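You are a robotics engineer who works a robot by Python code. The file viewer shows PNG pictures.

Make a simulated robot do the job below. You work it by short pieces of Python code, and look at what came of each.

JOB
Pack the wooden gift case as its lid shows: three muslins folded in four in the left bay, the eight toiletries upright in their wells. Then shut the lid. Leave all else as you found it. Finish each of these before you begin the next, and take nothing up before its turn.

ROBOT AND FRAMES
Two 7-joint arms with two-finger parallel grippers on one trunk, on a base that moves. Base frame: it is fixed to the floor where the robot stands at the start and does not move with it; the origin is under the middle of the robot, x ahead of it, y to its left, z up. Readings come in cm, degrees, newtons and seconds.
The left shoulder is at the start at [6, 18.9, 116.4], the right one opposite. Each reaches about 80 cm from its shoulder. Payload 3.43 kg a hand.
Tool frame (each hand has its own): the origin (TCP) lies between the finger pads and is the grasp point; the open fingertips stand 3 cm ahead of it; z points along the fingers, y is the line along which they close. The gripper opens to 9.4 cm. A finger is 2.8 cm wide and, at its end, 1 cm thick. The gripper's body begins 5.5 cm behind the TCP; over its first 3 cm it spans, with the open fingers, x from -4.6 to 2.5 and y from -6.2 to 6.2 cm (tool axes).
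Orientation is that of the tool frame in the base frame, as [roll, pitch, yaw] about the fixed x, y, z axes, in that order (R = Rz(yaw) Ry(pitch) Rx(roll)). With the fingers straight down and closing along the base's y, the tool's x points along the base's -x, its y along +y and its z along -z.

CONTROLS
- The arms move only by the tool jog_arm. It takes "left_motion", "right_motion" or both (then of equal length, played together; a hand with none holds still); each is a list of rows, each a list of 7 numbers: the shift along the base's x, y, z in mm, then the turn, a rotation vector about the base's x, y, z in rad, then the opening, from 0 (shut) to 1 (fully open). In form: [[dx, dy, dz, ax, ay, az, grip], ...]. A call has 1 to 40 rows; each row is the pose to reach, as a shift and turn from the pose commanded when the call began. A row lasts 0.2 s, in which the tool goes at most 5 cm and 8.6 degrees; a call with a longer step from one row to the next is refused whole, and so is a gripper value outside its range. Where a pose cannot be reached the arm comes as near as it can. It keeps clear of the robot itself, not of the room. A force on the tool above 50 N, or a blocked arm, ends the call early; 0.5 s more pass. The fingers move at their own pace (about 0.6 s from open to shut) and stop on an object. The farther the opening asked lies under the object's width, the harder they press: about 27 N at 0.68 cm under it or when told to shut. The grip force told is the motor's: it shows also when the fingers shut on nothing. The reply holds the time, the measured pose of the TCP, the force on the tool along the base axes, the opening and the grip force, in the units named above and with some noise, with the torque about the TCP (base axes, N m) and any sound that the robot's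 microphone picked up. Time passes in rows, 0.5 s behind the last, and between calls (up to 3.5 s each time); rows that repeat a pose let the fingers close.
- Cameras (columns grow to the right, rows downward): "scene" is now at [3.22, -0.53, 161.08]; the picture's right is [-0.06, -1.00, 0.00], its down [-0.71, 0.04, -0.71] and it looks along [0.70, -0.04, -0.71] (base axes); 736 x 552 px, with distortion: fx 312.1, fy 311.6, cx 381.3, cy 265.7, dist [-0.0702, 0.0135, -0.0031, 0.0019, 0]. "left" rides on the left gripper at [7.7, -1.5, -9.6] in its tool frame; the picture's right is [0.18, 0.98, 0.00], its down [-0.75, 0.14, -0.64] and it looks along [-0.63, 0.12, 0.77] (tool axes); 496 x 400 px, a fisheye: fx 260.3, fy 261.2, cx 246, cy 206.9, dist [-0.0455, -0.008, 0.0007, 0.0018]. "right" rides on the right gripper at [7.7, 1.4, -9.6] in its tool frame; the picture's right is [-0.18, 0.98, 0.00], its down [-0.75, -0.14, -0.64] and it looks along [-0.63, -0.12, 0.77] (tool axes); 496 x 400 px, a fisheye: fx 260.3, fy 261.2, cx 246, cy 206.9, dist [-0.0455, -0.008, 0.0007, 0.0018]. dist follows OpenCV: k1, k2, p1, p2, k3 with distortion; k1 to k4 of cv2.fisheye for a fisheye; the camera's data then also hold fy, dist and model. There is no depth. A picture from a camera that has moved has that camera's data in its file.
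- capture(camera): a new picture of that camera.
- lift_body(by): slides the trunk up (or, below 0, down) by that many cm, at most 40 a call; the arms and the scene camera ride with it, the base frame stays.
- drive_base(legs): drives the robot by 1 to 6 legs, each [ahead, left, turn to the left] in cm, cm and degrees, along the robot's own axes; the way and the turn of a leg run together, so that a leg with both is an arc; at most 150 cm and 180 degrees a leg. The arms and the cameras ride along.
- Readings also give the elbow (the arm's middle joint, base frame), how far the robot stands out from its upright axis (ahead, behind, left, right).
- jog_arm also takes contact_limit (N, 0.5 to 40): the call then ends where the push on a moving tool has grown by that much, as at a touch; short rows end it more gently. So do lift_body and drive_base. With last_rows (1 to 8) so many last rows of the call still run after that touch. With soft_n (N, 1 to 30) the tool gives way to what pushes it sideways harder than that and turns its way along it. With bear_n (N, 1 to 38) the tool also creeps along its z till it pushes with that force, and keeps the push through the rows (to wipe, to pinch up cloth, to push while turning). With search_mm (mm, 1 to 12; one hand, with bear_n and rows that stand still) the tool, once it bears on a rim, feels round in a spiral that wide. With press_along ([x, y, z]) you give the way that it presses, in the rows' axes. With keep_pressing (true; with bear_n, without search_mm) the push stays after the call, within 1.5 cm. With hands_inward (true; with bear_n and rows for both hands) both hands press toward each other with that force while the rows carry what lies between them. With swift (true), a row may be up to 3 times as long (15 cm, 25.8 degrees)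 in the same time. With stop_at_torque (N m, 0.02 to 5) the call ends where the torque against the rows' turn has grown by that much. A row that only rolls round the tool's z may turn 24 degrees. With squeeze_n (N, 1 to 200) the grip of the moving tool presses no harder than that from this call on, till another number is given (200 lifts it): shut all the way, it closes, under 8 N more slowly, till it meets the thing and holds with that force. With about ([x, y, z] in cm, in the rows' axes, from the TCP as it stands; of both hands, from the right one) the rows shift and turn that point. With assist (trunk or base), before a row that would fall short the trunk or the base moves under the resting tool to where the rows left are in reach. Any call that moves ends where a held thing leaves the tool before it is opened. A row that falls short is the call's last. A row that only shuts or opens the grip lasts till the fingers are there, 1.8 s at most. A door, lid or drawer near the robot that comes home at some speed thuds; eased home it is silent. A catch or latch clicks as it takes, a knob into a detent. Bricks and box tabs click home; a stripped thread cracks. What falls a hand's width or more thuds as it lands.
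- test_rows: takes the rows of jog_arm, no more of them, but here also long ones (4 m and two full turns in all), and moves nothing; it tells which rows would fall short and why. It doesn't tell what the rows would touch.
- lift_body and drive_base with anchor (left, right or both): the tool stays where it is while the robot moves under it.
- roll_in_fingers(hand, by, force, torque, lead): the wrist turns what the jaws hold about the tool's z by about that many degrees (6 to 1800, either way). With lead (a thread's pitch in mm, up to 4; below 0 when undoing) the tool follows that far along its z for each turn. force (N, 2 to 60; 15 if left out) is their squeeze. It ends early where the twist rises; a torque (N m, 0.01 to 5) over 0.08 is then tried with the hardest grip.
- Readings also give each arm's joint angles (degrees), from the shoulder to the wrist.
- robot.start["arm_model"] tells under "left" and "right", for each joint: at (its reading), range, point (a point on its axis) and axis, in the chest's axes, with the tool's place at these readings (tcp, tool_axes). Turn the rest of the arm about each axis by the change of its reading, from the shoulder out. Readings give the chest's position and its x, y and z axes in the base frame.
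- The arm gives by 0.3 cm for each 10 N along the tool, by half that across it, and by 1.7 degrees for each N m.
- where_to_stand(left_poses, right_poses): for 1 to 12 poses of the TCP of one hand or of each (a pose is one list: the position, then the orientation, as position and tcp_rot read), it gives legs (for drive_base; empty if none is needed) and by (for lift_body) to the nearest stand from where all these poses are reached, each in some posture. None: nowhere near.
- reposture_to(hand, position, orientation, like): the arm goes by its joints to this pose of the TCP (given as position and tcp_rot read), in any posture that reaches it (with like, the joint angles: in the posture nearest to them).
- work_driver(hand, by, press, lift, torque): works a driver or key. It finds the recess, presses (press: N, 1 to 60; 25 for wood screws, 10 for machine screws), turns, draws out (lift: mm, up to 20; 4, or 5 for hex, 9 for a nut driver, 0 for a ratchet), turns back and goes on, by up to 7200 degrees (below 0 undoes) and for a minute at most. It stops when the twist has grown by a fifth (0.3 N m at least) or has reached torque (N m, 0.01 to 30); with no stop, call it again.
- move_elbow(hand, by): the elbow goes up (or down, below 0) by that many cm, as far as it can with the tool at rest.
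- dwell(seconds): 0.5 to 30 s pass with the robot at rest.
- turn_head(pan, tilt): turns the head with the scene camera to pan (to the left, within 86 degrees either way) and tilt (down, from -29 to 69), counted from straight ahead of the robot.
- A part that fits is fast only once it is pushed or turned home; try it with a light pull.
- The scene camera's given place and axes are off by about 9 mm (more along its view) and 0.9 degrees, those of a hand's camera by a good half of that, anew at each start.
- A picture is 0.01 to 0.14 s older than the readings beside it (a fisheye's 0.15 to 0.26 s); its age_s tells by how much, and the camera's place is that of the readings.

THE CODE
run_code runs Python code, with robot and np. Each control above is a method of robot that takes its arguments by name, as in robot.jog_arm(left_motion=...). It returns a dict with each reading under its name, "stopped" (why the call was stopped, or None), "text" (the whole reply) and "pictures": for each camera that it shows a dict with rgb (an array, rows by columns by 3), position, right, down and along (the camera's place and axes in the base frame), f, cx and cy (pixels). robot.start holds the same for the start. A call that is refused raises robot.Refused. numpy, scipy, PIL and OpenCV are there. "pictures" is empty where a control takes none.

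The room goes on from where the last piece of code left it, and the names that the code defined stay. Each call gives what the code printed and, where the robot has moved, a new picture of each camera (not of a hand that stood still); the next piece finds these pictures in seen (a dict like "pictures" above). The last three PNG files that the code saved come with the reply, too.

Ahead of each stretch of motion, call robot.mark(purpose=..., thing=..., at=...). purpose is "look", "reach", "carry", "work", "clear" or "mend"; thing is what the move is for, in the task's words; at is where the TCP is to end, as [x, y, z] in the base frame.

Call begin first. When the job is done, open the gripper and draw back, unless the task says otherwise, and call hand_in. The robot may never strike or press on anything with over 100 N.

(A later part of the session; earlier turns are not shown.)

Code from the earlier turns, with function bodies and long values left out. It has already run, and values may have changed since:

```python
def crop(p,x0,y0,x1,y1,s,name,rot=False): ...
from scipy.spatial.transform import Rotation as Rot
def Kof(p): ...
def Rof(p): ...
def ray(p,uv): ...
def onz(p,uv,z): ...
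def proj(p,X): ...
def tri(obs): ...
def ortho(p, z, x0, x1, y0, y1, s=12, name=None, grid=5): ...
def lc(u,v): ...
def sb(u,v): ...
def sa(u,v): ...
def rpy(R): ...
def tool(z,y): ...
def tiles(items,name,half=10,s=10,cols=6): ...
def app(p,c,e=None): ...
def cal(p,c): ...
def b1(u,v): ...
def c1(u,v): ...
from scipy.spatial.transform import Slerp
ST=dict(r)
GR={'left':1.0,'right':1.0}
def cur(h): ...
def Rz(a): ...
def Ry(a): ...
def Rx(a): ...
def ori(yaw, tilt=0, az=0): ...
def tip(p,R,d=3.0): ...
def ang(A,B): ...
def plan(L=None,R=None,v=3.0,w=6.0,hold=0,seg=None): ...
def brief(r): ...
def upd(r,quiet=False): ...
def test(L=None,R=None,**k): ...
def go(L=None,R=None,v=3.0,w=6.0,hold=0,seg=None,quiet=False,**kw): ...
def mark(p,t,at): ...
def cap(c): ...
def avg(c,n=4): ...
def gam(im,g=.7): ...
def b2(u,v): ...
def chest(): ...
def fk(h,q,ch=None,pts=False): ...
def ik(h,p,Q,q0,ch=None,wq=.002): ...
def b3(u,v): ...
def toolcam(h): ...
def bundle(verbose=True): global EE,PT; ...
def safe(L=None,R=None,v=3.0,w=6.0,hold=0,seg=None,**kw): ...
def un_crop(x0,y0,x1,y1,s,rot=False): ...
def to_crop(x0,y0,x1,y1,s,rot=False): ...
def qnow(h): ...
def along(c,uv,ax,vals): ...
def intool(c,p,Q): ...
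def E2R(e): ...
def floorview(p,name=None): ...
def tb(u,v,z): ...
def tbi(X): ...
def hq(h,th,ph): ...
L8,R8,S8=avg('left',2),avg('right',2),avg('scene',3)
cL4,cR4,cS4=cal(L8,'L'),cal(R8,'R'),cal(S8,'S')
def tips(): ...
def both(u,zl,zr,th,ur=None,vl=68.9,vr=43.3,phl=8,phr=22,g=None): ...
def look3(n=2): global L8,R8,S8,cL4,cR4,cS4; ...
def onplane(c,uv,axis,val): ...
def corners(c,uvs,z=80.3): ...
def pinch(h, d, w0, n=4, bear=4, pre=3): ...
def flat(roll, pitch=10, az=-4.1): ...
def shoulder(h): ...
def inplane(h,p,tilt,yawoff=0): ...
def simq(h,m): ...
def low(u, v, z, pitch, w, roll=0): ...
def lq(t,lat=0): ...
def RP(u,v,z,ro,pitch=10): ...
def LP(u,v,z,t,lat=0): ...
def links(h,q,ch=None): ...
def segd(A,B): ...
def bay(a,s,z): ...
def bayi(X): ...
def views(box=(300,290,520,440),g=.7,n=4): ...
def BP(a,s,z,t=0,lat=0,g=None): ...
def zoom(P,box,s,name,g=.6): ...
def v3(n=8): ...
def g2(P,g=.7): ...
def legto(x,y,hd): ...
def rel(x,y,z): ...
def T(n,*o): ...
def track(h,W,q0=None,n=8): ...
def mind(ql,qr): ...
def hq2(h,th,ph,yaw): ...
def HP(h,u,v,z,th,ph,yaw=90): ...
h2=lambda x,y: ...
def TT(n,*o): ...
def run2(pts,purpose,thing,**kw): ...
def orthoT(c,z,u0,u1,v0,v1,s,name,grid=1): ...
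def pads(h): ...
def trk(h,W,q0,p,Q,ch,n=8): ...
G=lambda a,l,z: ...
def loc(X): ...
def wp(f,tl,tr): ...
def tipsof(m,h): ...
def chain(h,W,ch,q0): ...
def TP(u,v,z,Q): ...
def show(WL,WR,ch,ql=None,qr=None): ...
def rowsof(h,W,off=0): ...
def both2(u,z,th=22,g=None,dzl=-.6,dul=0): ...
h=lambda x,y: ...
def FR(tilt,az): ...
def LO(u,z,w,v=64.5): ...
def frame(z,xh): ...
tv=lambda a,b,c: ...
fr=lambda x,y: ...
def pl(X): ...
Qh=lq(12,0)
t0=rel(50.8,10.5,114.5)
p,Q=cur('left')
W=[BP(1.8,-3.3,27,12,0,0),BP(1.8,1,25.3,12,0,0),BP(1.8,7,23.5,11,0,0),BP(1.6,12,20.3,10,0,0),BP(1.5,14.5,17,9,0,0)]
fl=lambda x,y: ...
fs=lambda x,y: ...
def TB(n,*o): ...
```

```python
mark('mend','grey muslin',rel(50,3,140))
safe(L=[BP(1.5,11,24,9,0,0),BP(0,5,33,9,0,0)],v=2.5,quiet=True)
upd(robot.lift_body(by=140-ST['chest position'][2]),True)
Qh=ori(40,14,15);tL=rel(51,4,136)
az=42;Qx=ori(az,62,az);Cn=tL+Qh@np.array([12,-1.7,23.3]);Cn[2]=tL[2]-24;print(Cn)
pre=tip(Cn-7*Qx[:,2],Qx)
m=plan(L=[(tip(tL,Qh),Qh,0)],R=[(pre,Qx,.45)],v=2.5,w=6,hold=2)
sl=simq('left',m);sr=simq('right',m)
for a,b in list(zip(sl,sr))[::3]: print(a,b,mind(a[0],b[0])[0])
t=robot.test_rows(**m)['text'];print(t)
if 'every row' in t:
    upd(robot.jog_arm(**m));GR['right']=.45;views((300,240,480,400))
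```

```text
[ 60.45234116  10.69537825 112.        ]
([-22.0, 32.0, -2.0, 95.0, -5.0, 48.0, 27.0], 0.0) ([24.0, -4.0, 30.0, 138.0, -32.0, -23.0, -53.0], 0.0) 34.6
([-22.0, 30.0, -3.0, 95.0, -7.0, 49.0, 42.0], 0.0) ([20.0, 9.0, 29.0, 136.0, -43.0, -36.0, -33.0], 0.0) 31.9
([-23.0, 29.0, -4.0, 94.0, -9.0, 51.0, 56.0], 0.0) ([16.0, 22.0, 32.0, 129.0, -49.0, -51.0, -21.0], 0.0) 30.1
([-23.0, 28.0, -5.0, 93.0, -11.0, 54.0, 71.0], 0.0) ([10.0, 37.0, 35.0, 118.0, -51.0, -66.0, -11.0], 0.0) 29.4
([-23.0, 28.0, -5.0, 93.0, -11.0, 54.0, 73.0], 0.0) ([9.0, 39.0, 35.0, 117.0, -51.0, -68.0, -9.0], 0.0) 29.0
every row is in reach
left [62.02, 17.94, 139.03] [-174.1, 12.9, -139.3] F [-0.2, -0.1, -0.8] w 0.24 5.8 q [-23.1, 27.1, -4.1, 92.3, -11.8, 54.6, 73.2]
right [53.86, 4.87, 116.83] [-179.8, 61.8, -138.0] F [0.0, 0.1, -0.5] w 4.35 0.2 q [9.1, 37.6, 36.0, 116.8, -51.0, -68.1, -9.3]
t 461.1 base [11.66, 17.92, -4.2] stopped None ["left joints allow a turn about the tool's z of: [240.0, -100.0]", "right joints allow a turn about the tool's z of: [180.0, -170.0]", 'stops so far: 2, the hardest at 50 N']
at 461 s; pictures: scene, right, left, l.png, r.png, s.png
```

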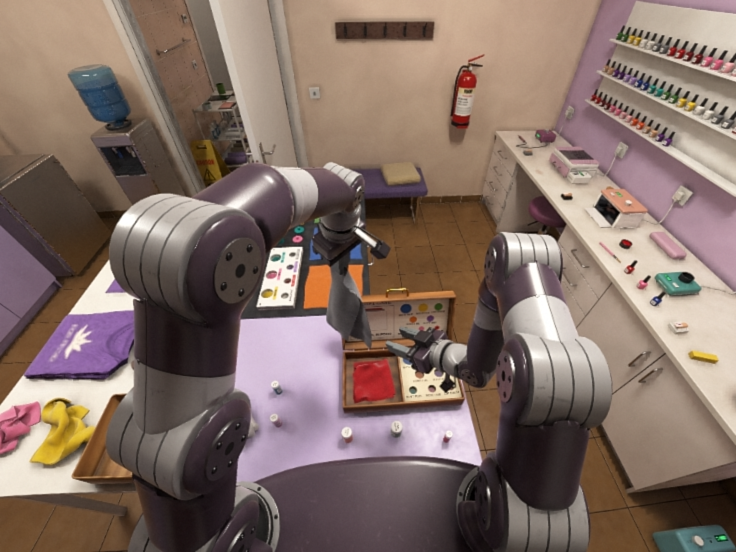

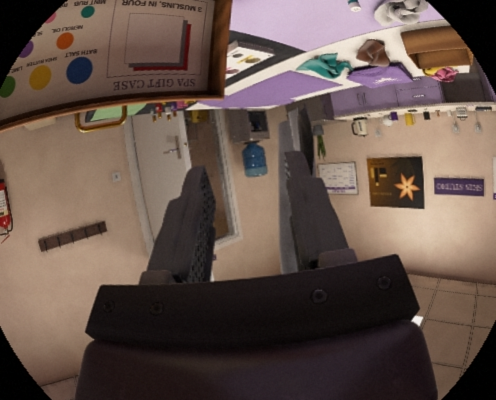

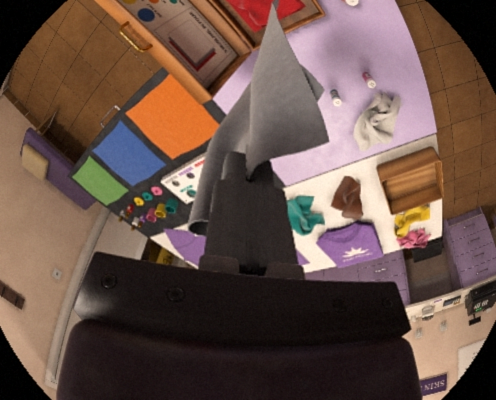

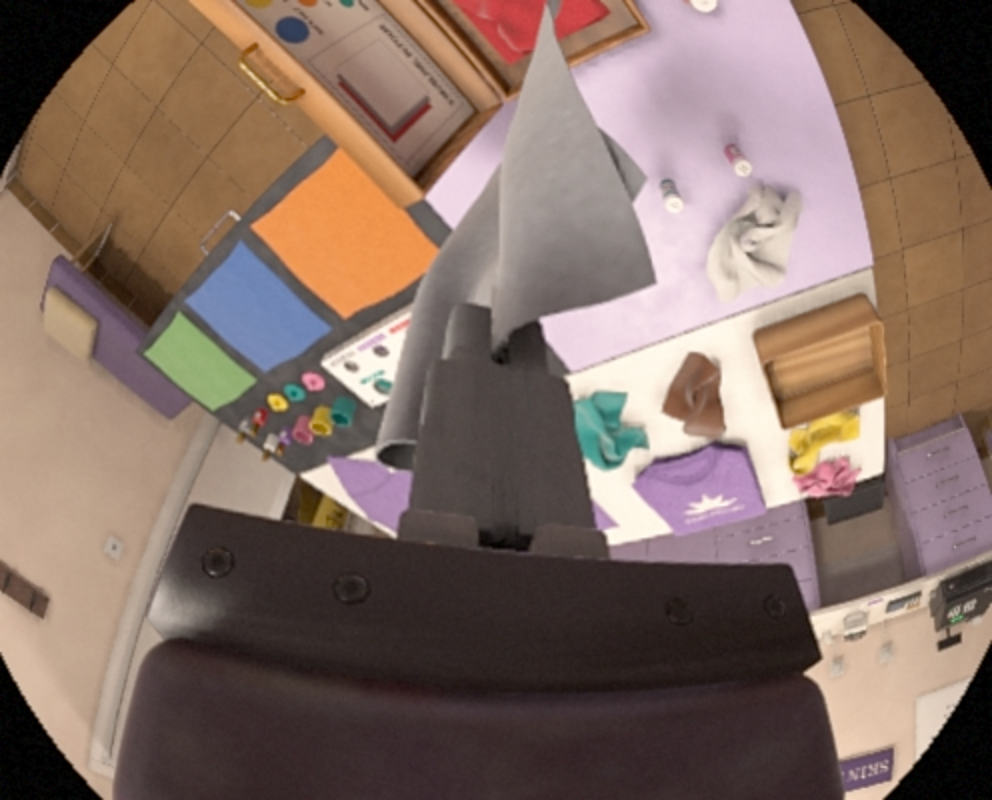

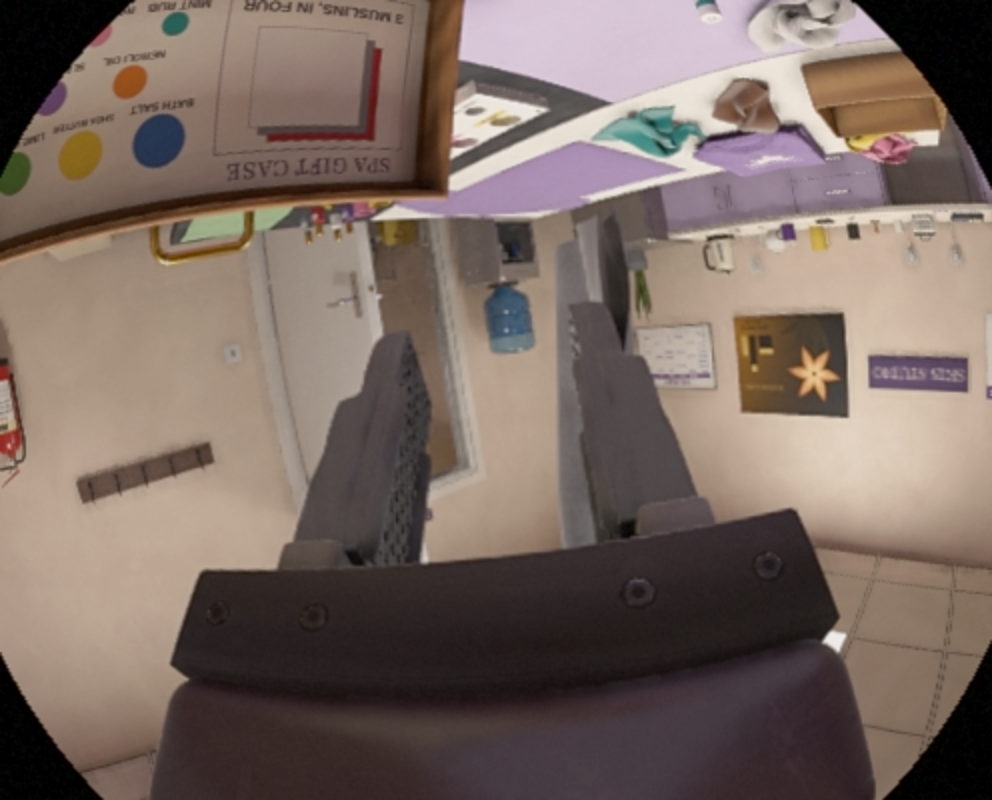

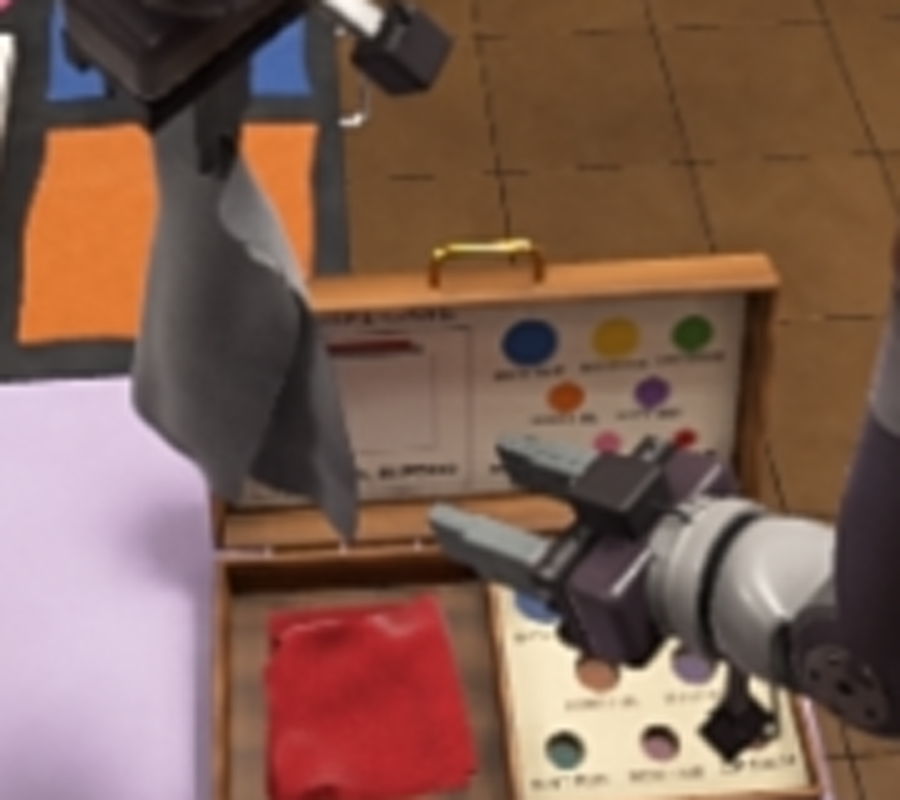

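```python
look3(12);zoom(L8,(180,0,340,250),5,'l.png',.55);zoom(S8,(315,250,395,360),11,'s.png',.45);zoom(R8,(260,90,340,280),6,'r.png',.5)
X=TT('c',(cL4,(274,2)),(cS4,(370,347.5)));print(X,proj(cR4,X))
```

```text
c [27.  31.3 29. ] 0.0
[ 57.91  12.72 109.02] [279.2995941   86.46778491]
at 462 s; pictures: l.png, s.png, r.png
```

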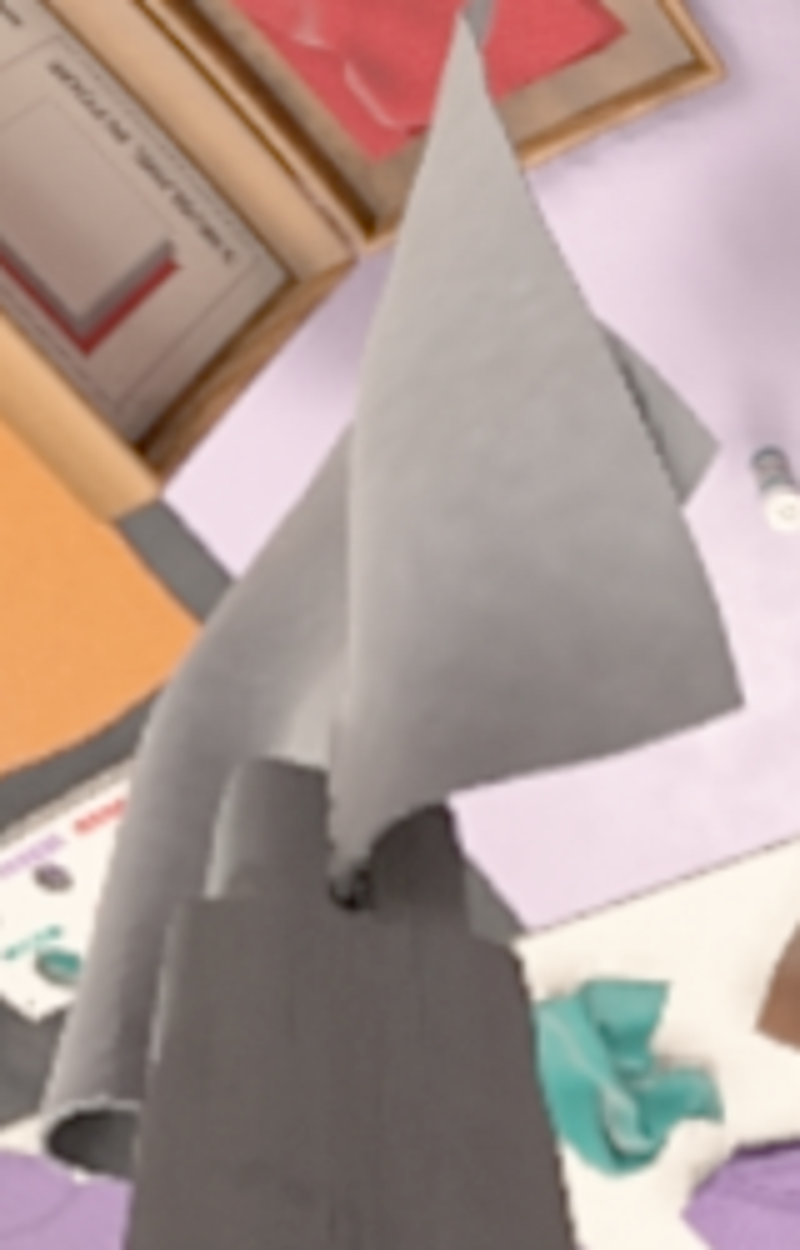

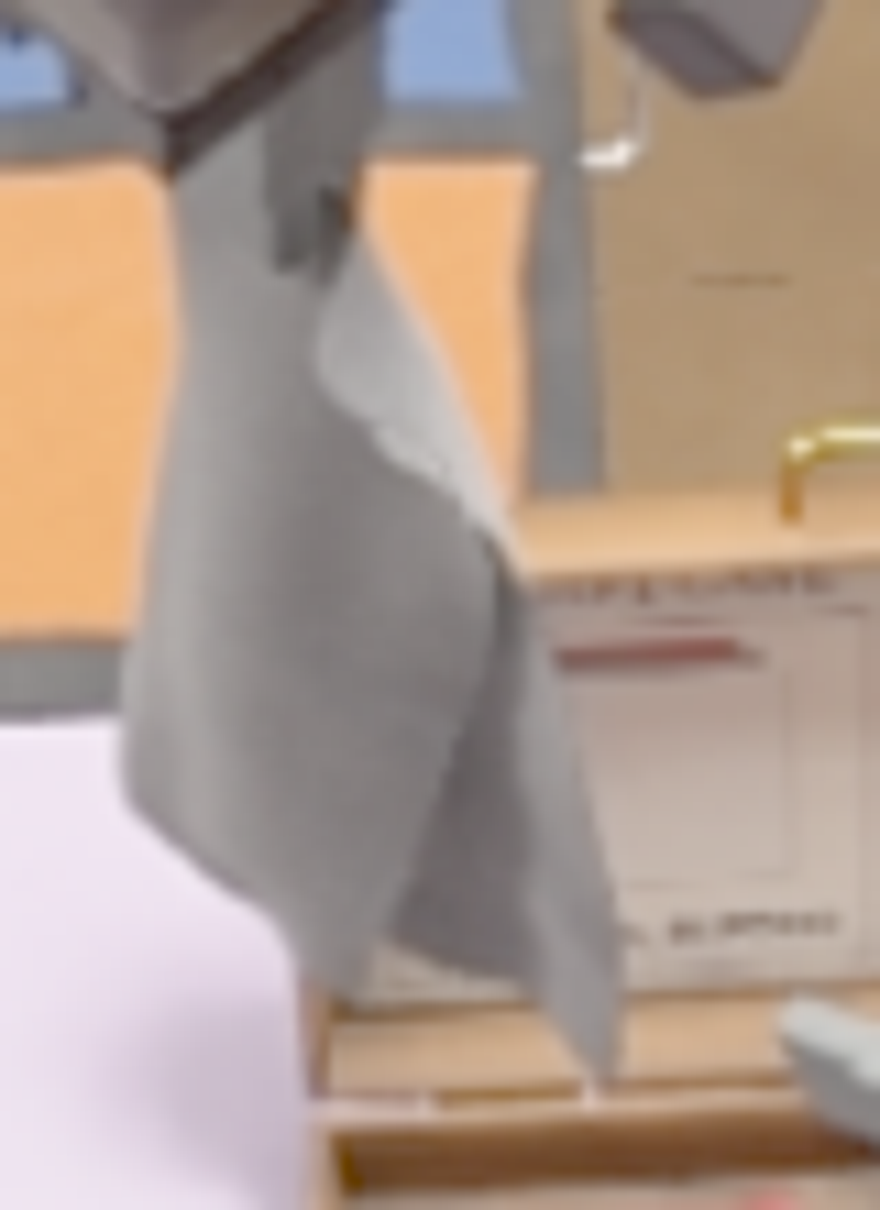

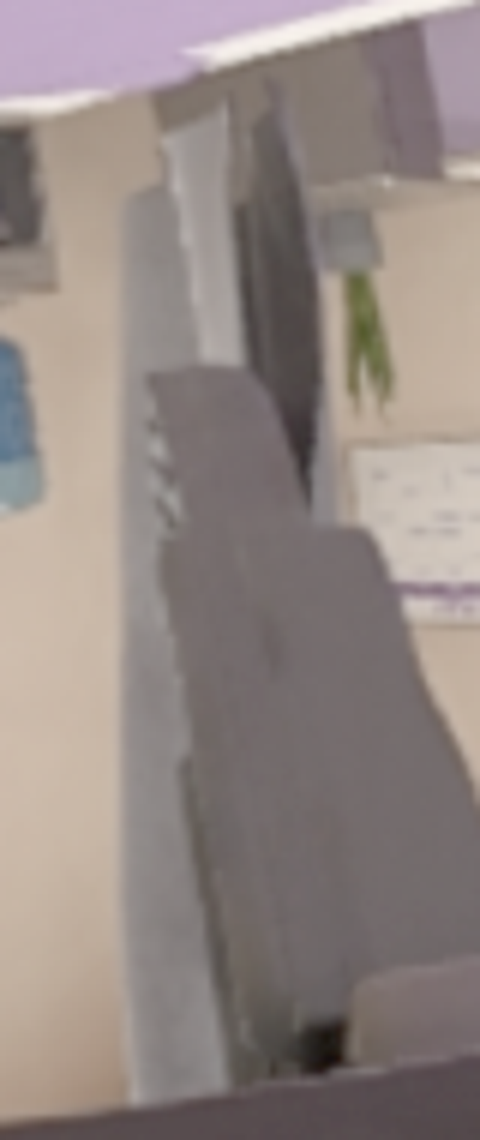

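```python
fl=lambda x,y:(180+(x+.5)/5-.5,(y+.5)/5-.5);fs=lambda x,y:(315+(x+.5)/11-.5,250+(y+.5)/11-.5);fr=lambda x,y:(260+(x+.5)/6-.5,90+(y+.5)/6-.5)
p,Q=cur('left');A=p+3*Q[:,2];eh=Rz(40)@[1,0,0];el=Rz(40)@[0,1,0]
def pl(X):
    a=proj(cL4,X);b=proj(cS4,X);c=proj(cR4,X);d=X-A
    print('   L',((a-[180,0]+.5)*5).round(),'S',((b-[315,250]+.5)*11).round(),'R',((c-[260,90]+.5)*6).round(),'rel',np.round([d@eh,d@el,d[2]],1))
for nm,o in [('Rc a',[(cS4,fs(608,1090)),(cR4,fr(228,97))]),('Rc b',[(cS4,fs(608,1090)),(cR4,fr(168,135))]),('Lc',[(cS4,fs(350,1000)),(cR4,fr(272,80))]),('bulge',[(cS4,fs(125,790)),(cR4,fr(320,230))]),('spine',[(cL4,fl(352,430)),(cR4,fr(130,195))]),('topc',[(cL4,fl(745,705)),(cS4,fs(318,370))]),('topc2',[(cL4,fl(720,445)),(cS4,fs(375,430))]),('topc3',[(cL4,fl(720,445)),(cS4,fs(350,1000))])]:
    X=T(nm,*o);pl(X)
```

```text
Rc a [ 56.51  12.88 110.95] [ -6.2  -5.3 -25.2] 26.5 0.4
   L [517.  -4.] S [ 609. 1089.] R [231.  96.] rel [ -8.1  -0.  -25.2]
Rc b [ 56.85  12.62 111.13] [ -5.9  -5.5 -25. ] 26.3 5.3
   L [500.  -5.] S [ 618. 1072.] R [200. 115.] rel [ -8.1  -0.5 -25. ]
Lc [ 60.61  18.91 109.57] [ -2.1   0.8 -26.6] 26.6 0.2
   L [532. 223.] S [ 350. 1002.] R [271.  81.] rel [ -1.1   1.9 -26.6]
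bulge [ 65.16  24.37 112.1 ] [  2.4   6.2 -24. ] 24.9 4.5
   L [516. 468.] S [112. 818.] R [293. 250.] rel [  5.9   3.2 -24. ]
spine [ 68.27  21.66 110.51] [  5.5   3.5 -25.6] 26.4 6.0
   L [380. 433.] S [222. 742.] R [ 94. 204.] rel [  6.5  -0.9 -25.6]
topc [ 57.14  17.66 137.26] [-5.6 -0.5  1.1] 5.7 3.5
   L [749. 688.] S [313. 364.] R [ 489. 1537.] rel [-4.6  3.2  1.1]
topc2 [ 56.52  16.45 135.68] [-6.2 -1.7 -0.4] 6.4 5.4
   L [722. 472.] S [387. 438.] R [ 482. 1527.] rel [-5.8  2.7 -0.4]
topc3 [ 56.6   20.58 120.28] [ -6.1   2.4 -15.8] 17.2 26.4
   L [734. 314.] S [247. 912.] R [600. 681.] rel [ -3.1   5.8 -15.8]
at 462 s; pictures: none, as the robot has not moved
```

```python
Qh=lq(10,0);tL=bay(1.2,-3.3,34+16);Pr=rel(35,-24,127);Qr2=ori(10,40,12)
mark('carry','grey muslin',tip(bay(1.2,14,17),Qh))
safe(L=[(tip(tL,Qh),Qh,0)],R=[(Pr,Qr2,.45)],v=2.5,w=5,quiet=True)
upd(robot.lift_body(by=124-ST['chest position'][2]),True)
W=[BP(1.2,-3.3,27.5,10,0,0),BP(1.2,1,25.8,10,0,0),BP(1.2,7,23.5,10,0,0),BP(1.2,11.5,20,10,0,0),BP(1.2,13.5,17,9,0,0)]
safe(L=W,v=[2.5,1.8,1.8,1.6,1.4],w=4)
views((290,270,470,410))
```

```text
left [61.54, 7.58, 99.87] [179.9, 9.3, 175.9] F [-0.1, 0.3, -0.4] w 0.24 5.9 q [-31.8, 53.9, 5.0, 81.4, -9.3, 32.1, 39.3]
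right [44.79, -8.69, 111.12] [178.1, 40.3, -170.8] F [0.0, 0.2, -0.5] w 4.35 0.0 q [28.6, -5.0, 32.4, 140.3, -57.8, -32.6, 18.3]
t 470.7 base [11.66, 17.92, -4.2] stopped None ["left joints allow a turn about the tool's z of: [210.0, -130.0]", 'stops so far: 2, the hardest at 50 N']
at 471 s; pictures: scene, right, left, l.png, r.png, s.png
```

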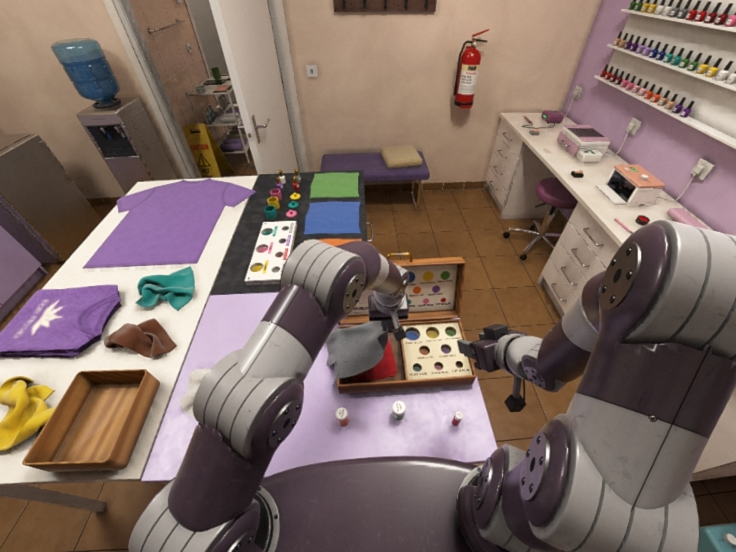

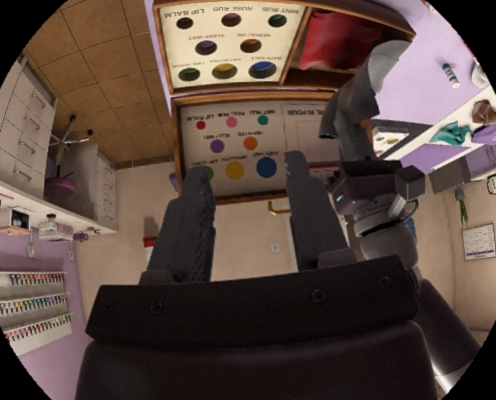

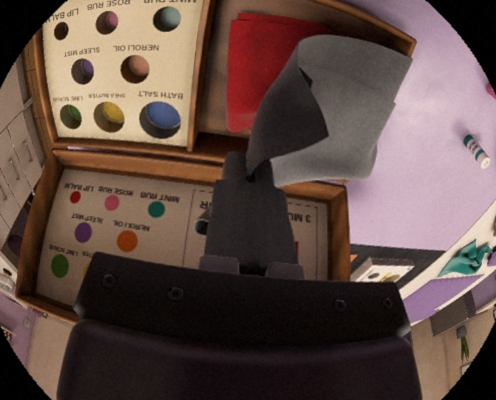

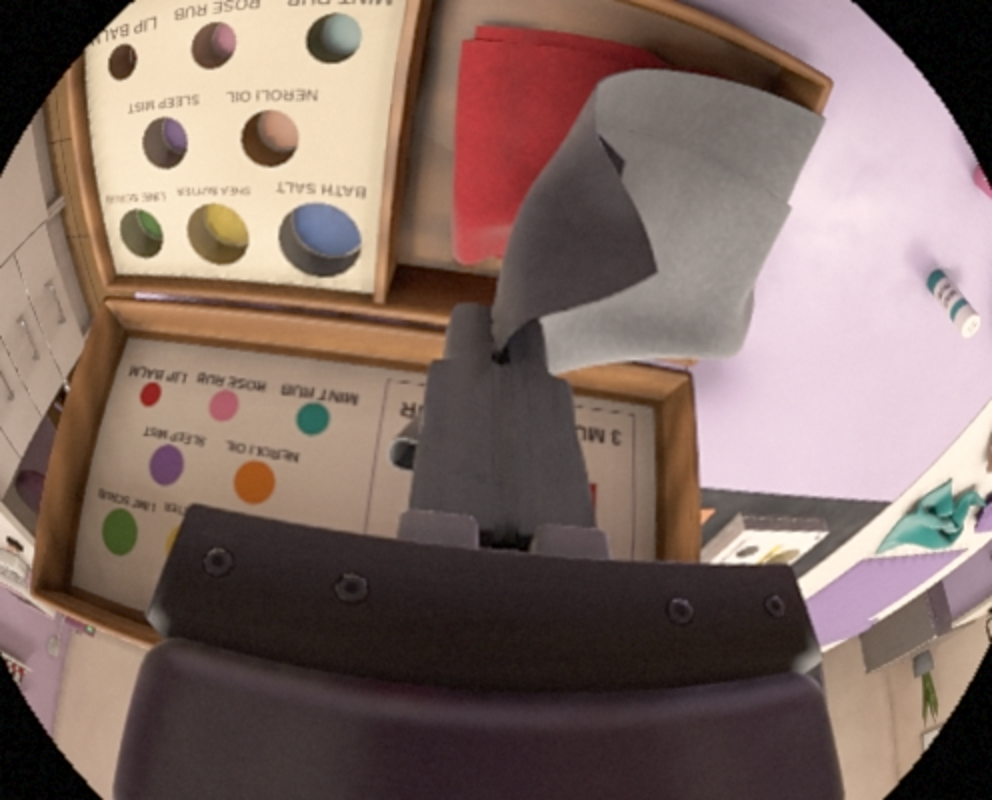

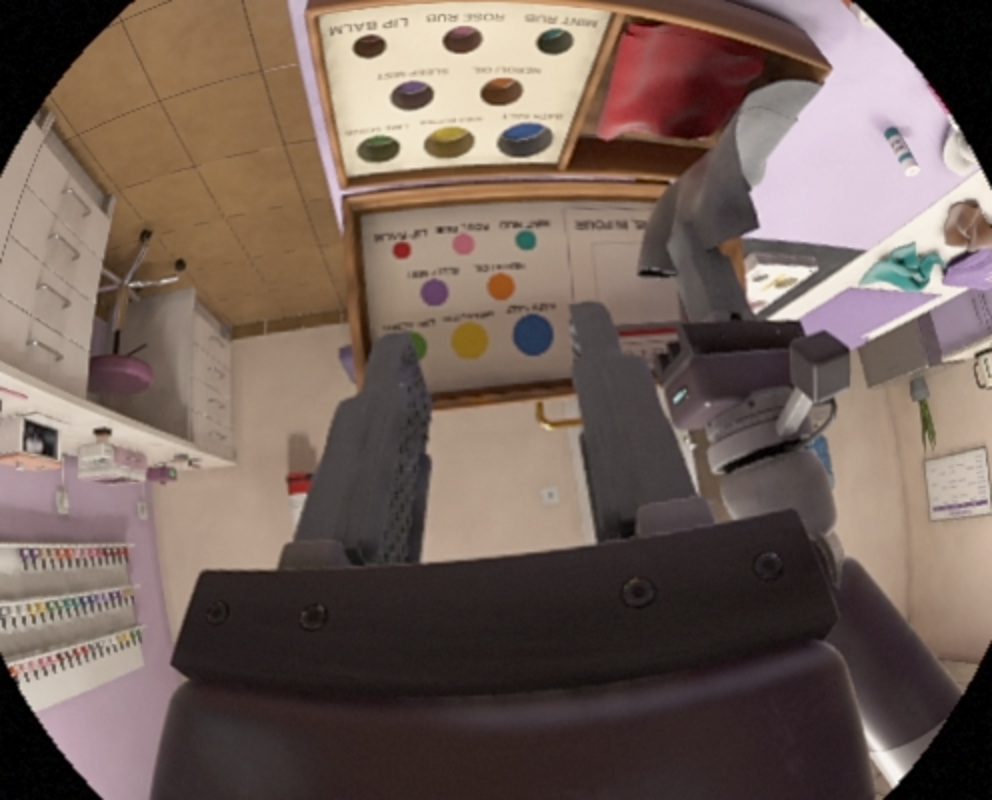

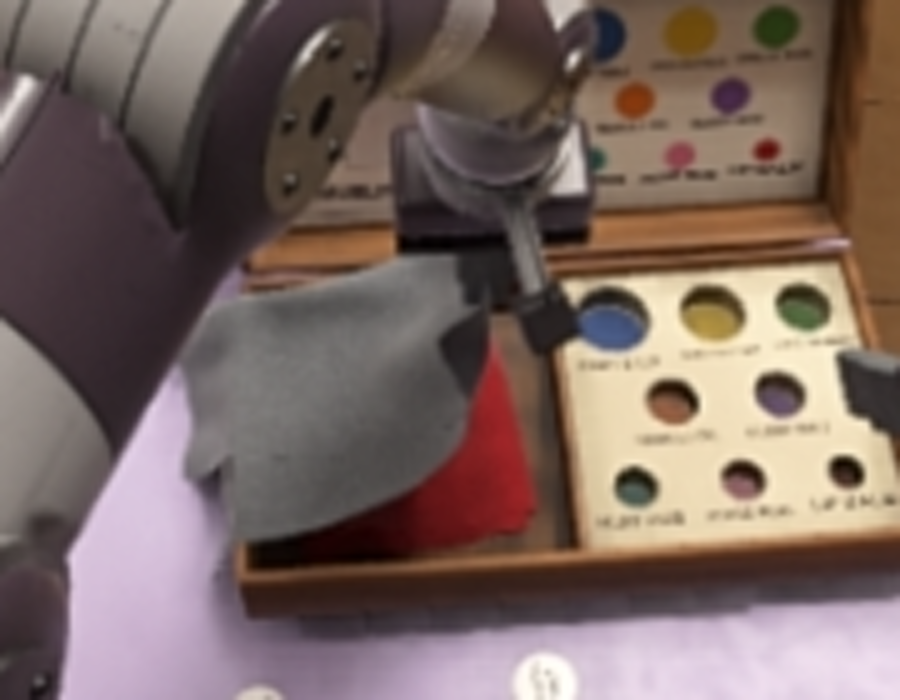

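```python
W=[BP(-6,12.5,16.5,10,0,0)]
mark('work','grey muslin',W[-1][0])
safe(L=W,v=1.3,w=4)
views((290,270,470,410))
```

```text
left [54.52, 9.13, 99.43] [179.9, 9.3, 175.9] F [-0.1, 0.0, -0.6] w 0.24 6.4 q [-35.7, 43.1, 12.1, 96.7, -15.3, 21.1, 49.6]
right [44.81, -8.69, 111.11] [178.1, 40.3, -170.8] F [0.0, 0.2, -0.4] w 4.35 0.1 q [28.6, -4.9, 32.4, 140.2, -57.8, -32.6, 18.3]
t 472.5 base [11.66, 17.92, -4.2] stopped None ["left joints allow a turn about the tool's z of: [220.0, -120.0]", 'stops so far: 2, the hardest at 50 N']
at 473 s; pictures: scene, left, l.png, r.png, s.png
```

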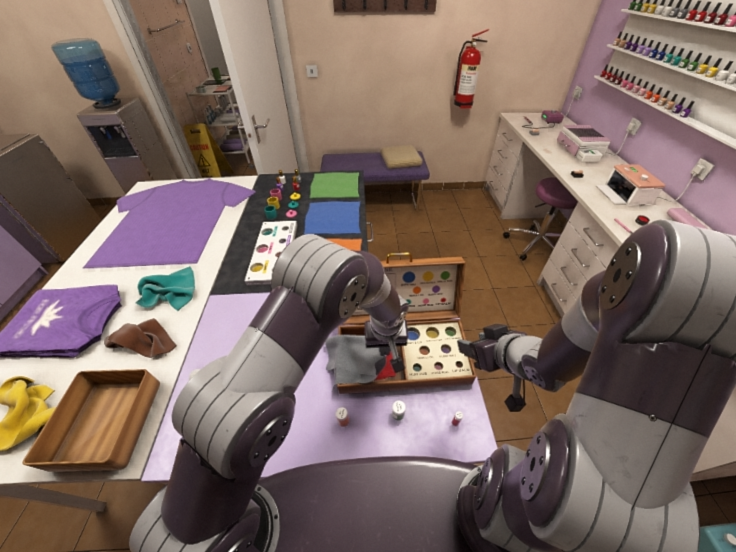

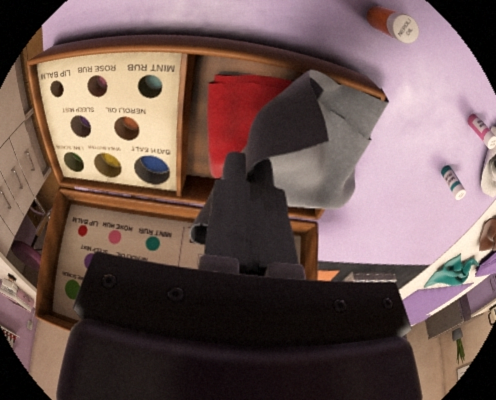

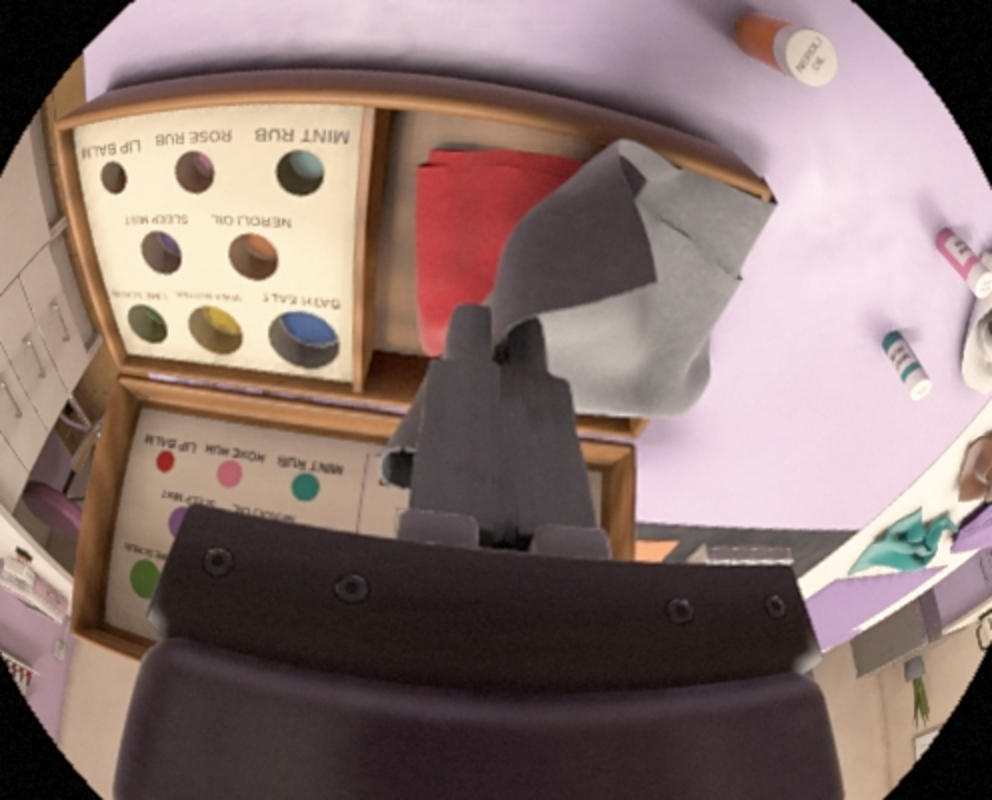

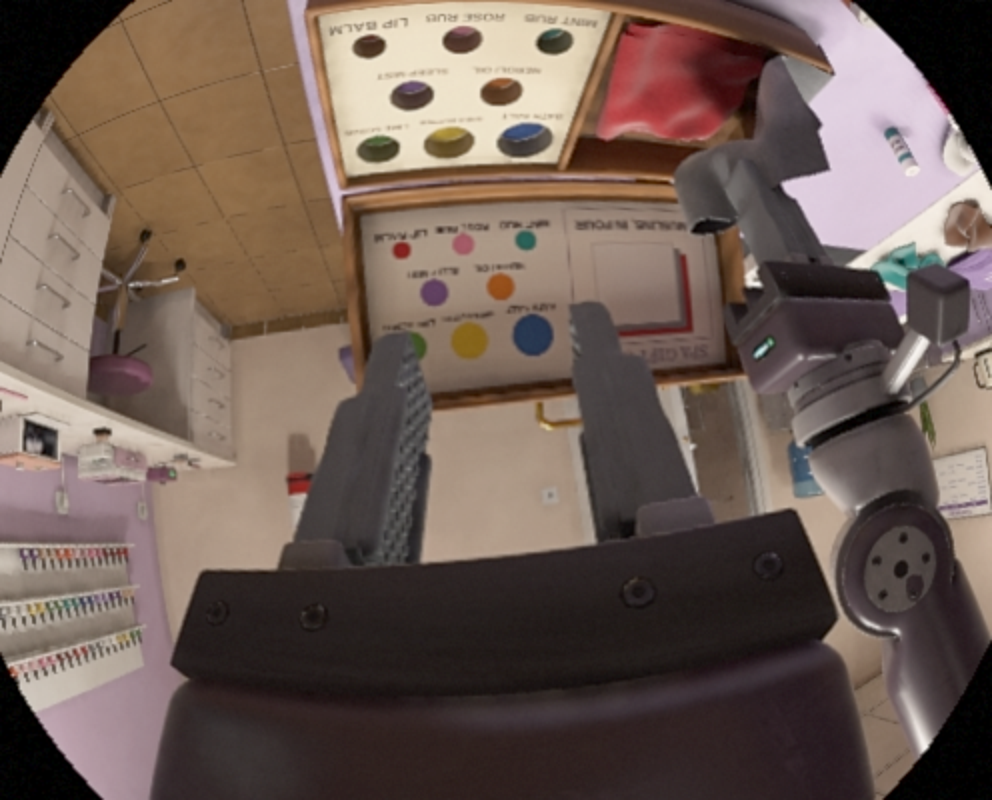

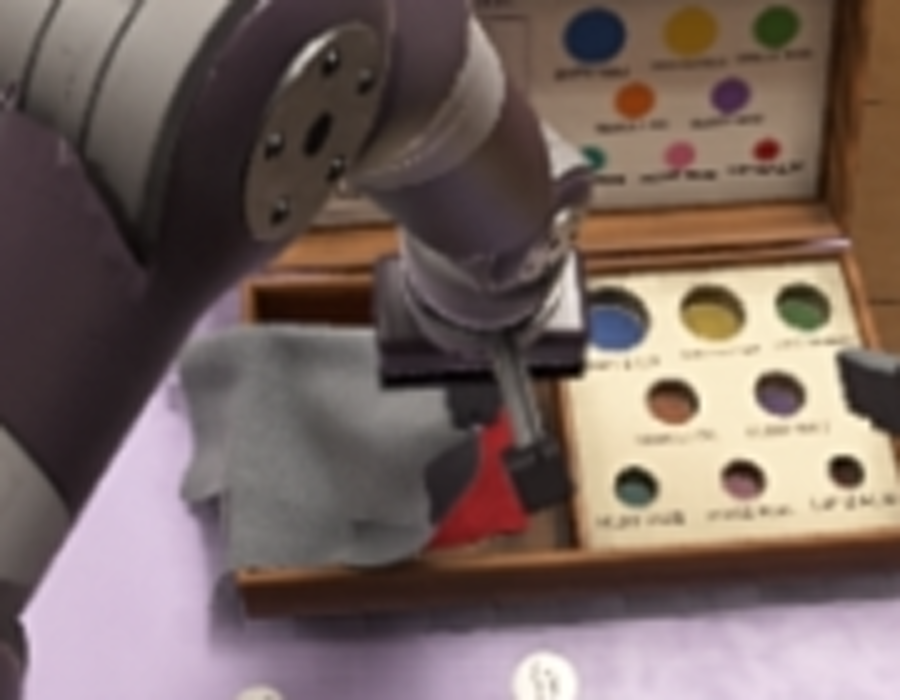

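```python
def OP(a,s,z,th,ph=8,g=0): Q=hq2('left',th,ph,90);return (tip(bay(a,s,z),Q),Q,g)
p,Q=cur('left');Qo=OP(0,0,0,14)[1];sL=Slerp([0,1],Rot.from_matrix([Q,Qo]))
Qa=sL(.1).as_matrix();Qb=sL(.55).as_matrix()
W=[(tip(bay(-3,9,26),Qa),Qa,0),(tip(bay(-6,8.3,33.5),Qb),Qb,0),OP(-11.5,8.3,33,12),OP(-11.8,8.3,28,12),OP(-8,8.3,26,15),OP(-2,8.3,23.5,20),OP(2.5,8.3,20,24),OP(4.3,8.3,17.2,26)]
m=plan(L=W,v=[2.5,2.5,2,1.5,1.8,1.8,1.6,1.4],w=5)
sl=simq('left',m);print(len(sl),[(a[0],a[1],mind(a[0],qnow('right'))[0]) for a in sl[::5]])
t=robot.test_rows(**m)['text'];print(t)
if 'every row' in t and len(sl)<=40:
    mark('carry','grey muslin',W[-1][0]);upd(robot.jog_arm(**m));views((290,280,470,430))
```

```text
37 [([-35.0, 42.0, 12.0, 97.0, -14.0, 22.0, 49.0], 0.0, 22.0), ([-30.0, 32.0, 7.0, 99.0, -11.0, 34.0, 52.0], 0.0, 26.7), ([-32.0, 24.0, 5.0, 103.0, -14.0, 40.0, 82.0], 0.0, 26.7), ([-36.0, 19.0, 6.0, 107.0, -18.0, 41.0, 114.0], 0.0, 25.4), ([-40.0, 17.0, 8.0, 110.0, -20.0, 43.0, 145.0], 0.0, 24.0), ([-39.0, 23.0, 13.0, 109.0, -29.0, 32.0, 154.0], 0.0, 23.2), ([-34.0, 35.0, 14.0, 97.0, -42.0, 28.0, 162.0], 0.0, 24.2), ([-32.0, 42.0, 23.0, 81.0, -54.0, 25.0, 172.0], 0.0, 24.0)]
every row is in reach
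left [64.18, 12.32, 99.8] [-153.6, 7.9, -90.6] F [-0.5, 0.0, -1.0] w 0.24 6.1 q [-32.0, 41.7, 27.2, 77.8, -55.9, 25.5, 173.4]
right [44.78, -8.68, 111.12] [178.1, 40.3, -170.8] F [0.0, 0.0, -0.7] w 4.35 0.1 q [28.6, -6.6, 35.6, 138.5, -58.1, -32.5, 18.6]
t 480.4 base [11.66, 17.92, -4.2] stopped None ["left joints allow a turn about the tool's z of: [350.0, -20.0]", 'stops so far: 2, the hardest at 50 N']
at 481 s; pictures: scene, left, l.png, r.png, s.png
```

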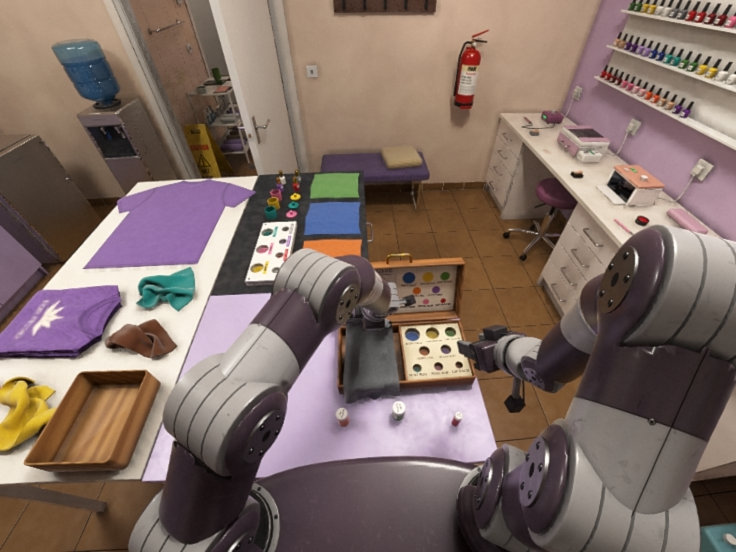

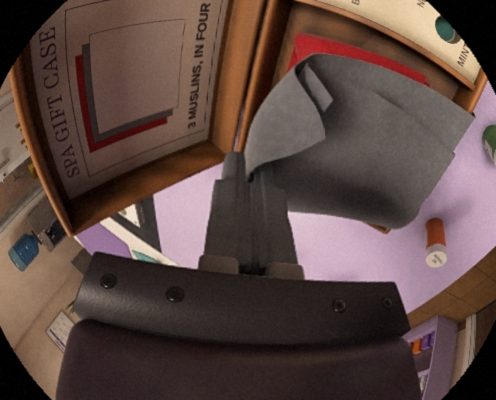

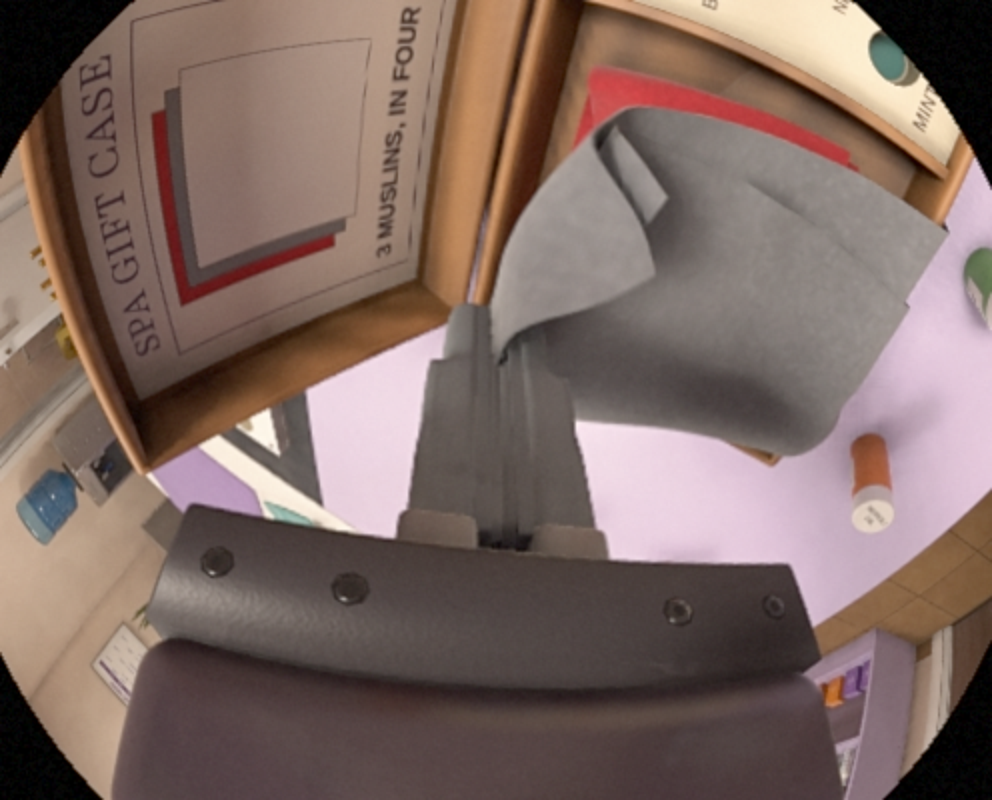

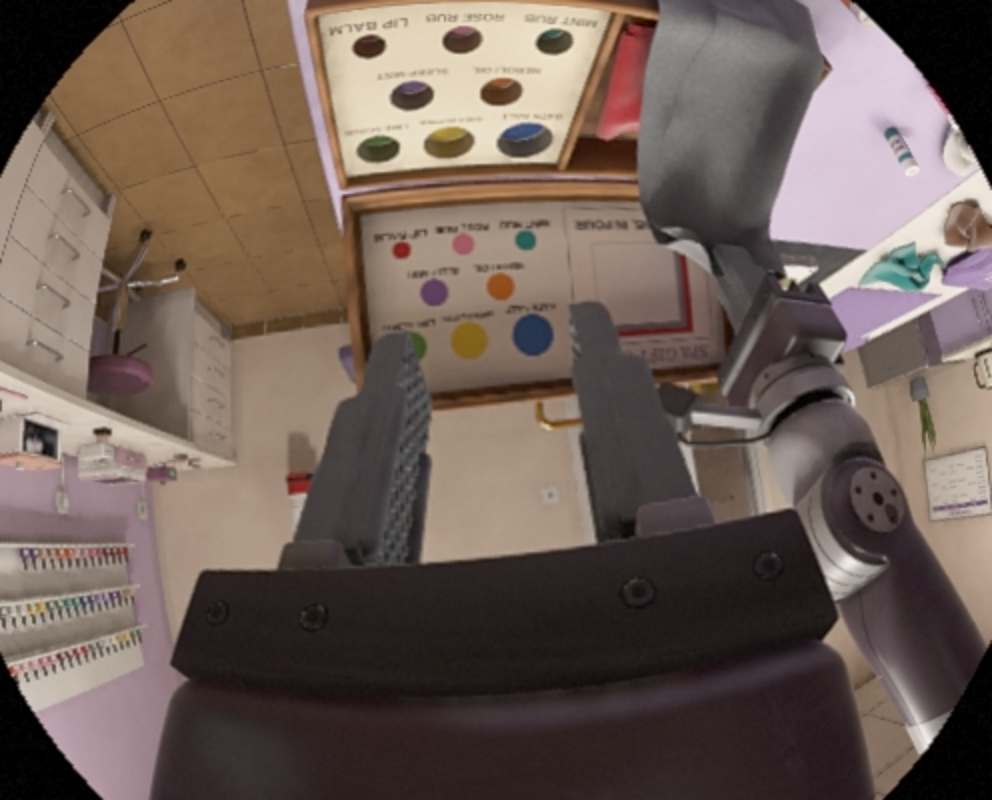

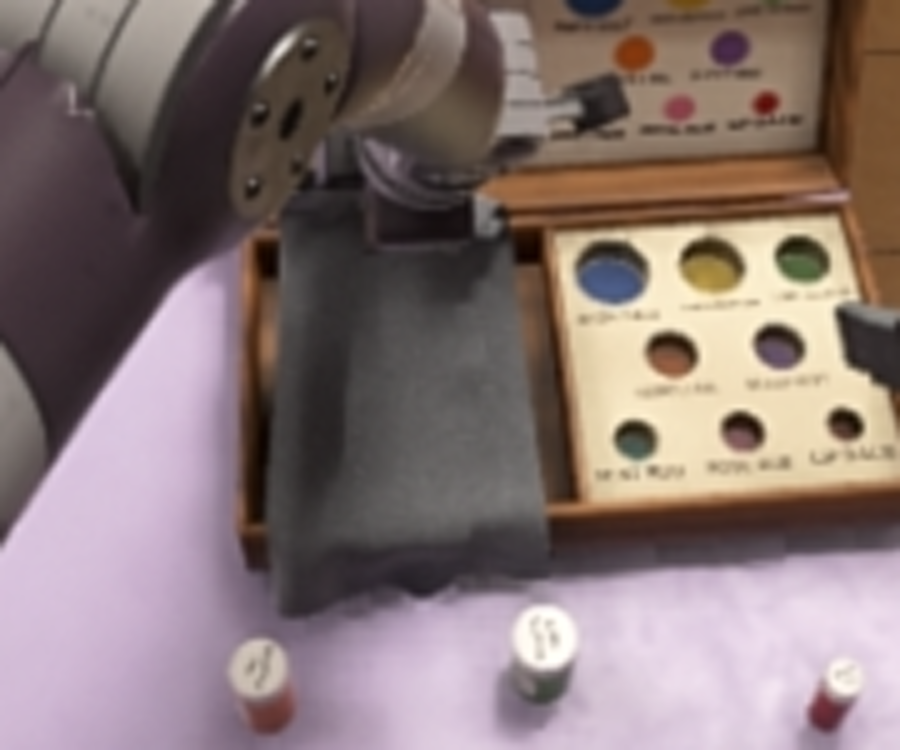

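```python
look3(12);zoom(S8,(335,370,410,412),16,'s.png',.45);zoom(L8,(280,40,496,240),6,'l.png',.6);zoom(R8,(305,0,425,140),8,'r.png',.55)
for a in ((947,230),(908,305),(820,445),(850,398)): print(a,bayi(onz(cL4,h(*a),85.7)))
print(bayi(cL4['position']))
```

```text
(947, 230) [-10.2  16.4   5.7]
(908, 305) [-10.4  12.1   5.7]
(820, 445) [-11.2   2.7   5.7]
(850, 398) [-10.7   6.1   5.7]
[ 0.4 17.9 27.8]
at 481 s; pictures: s.png, l.png, r.png
```

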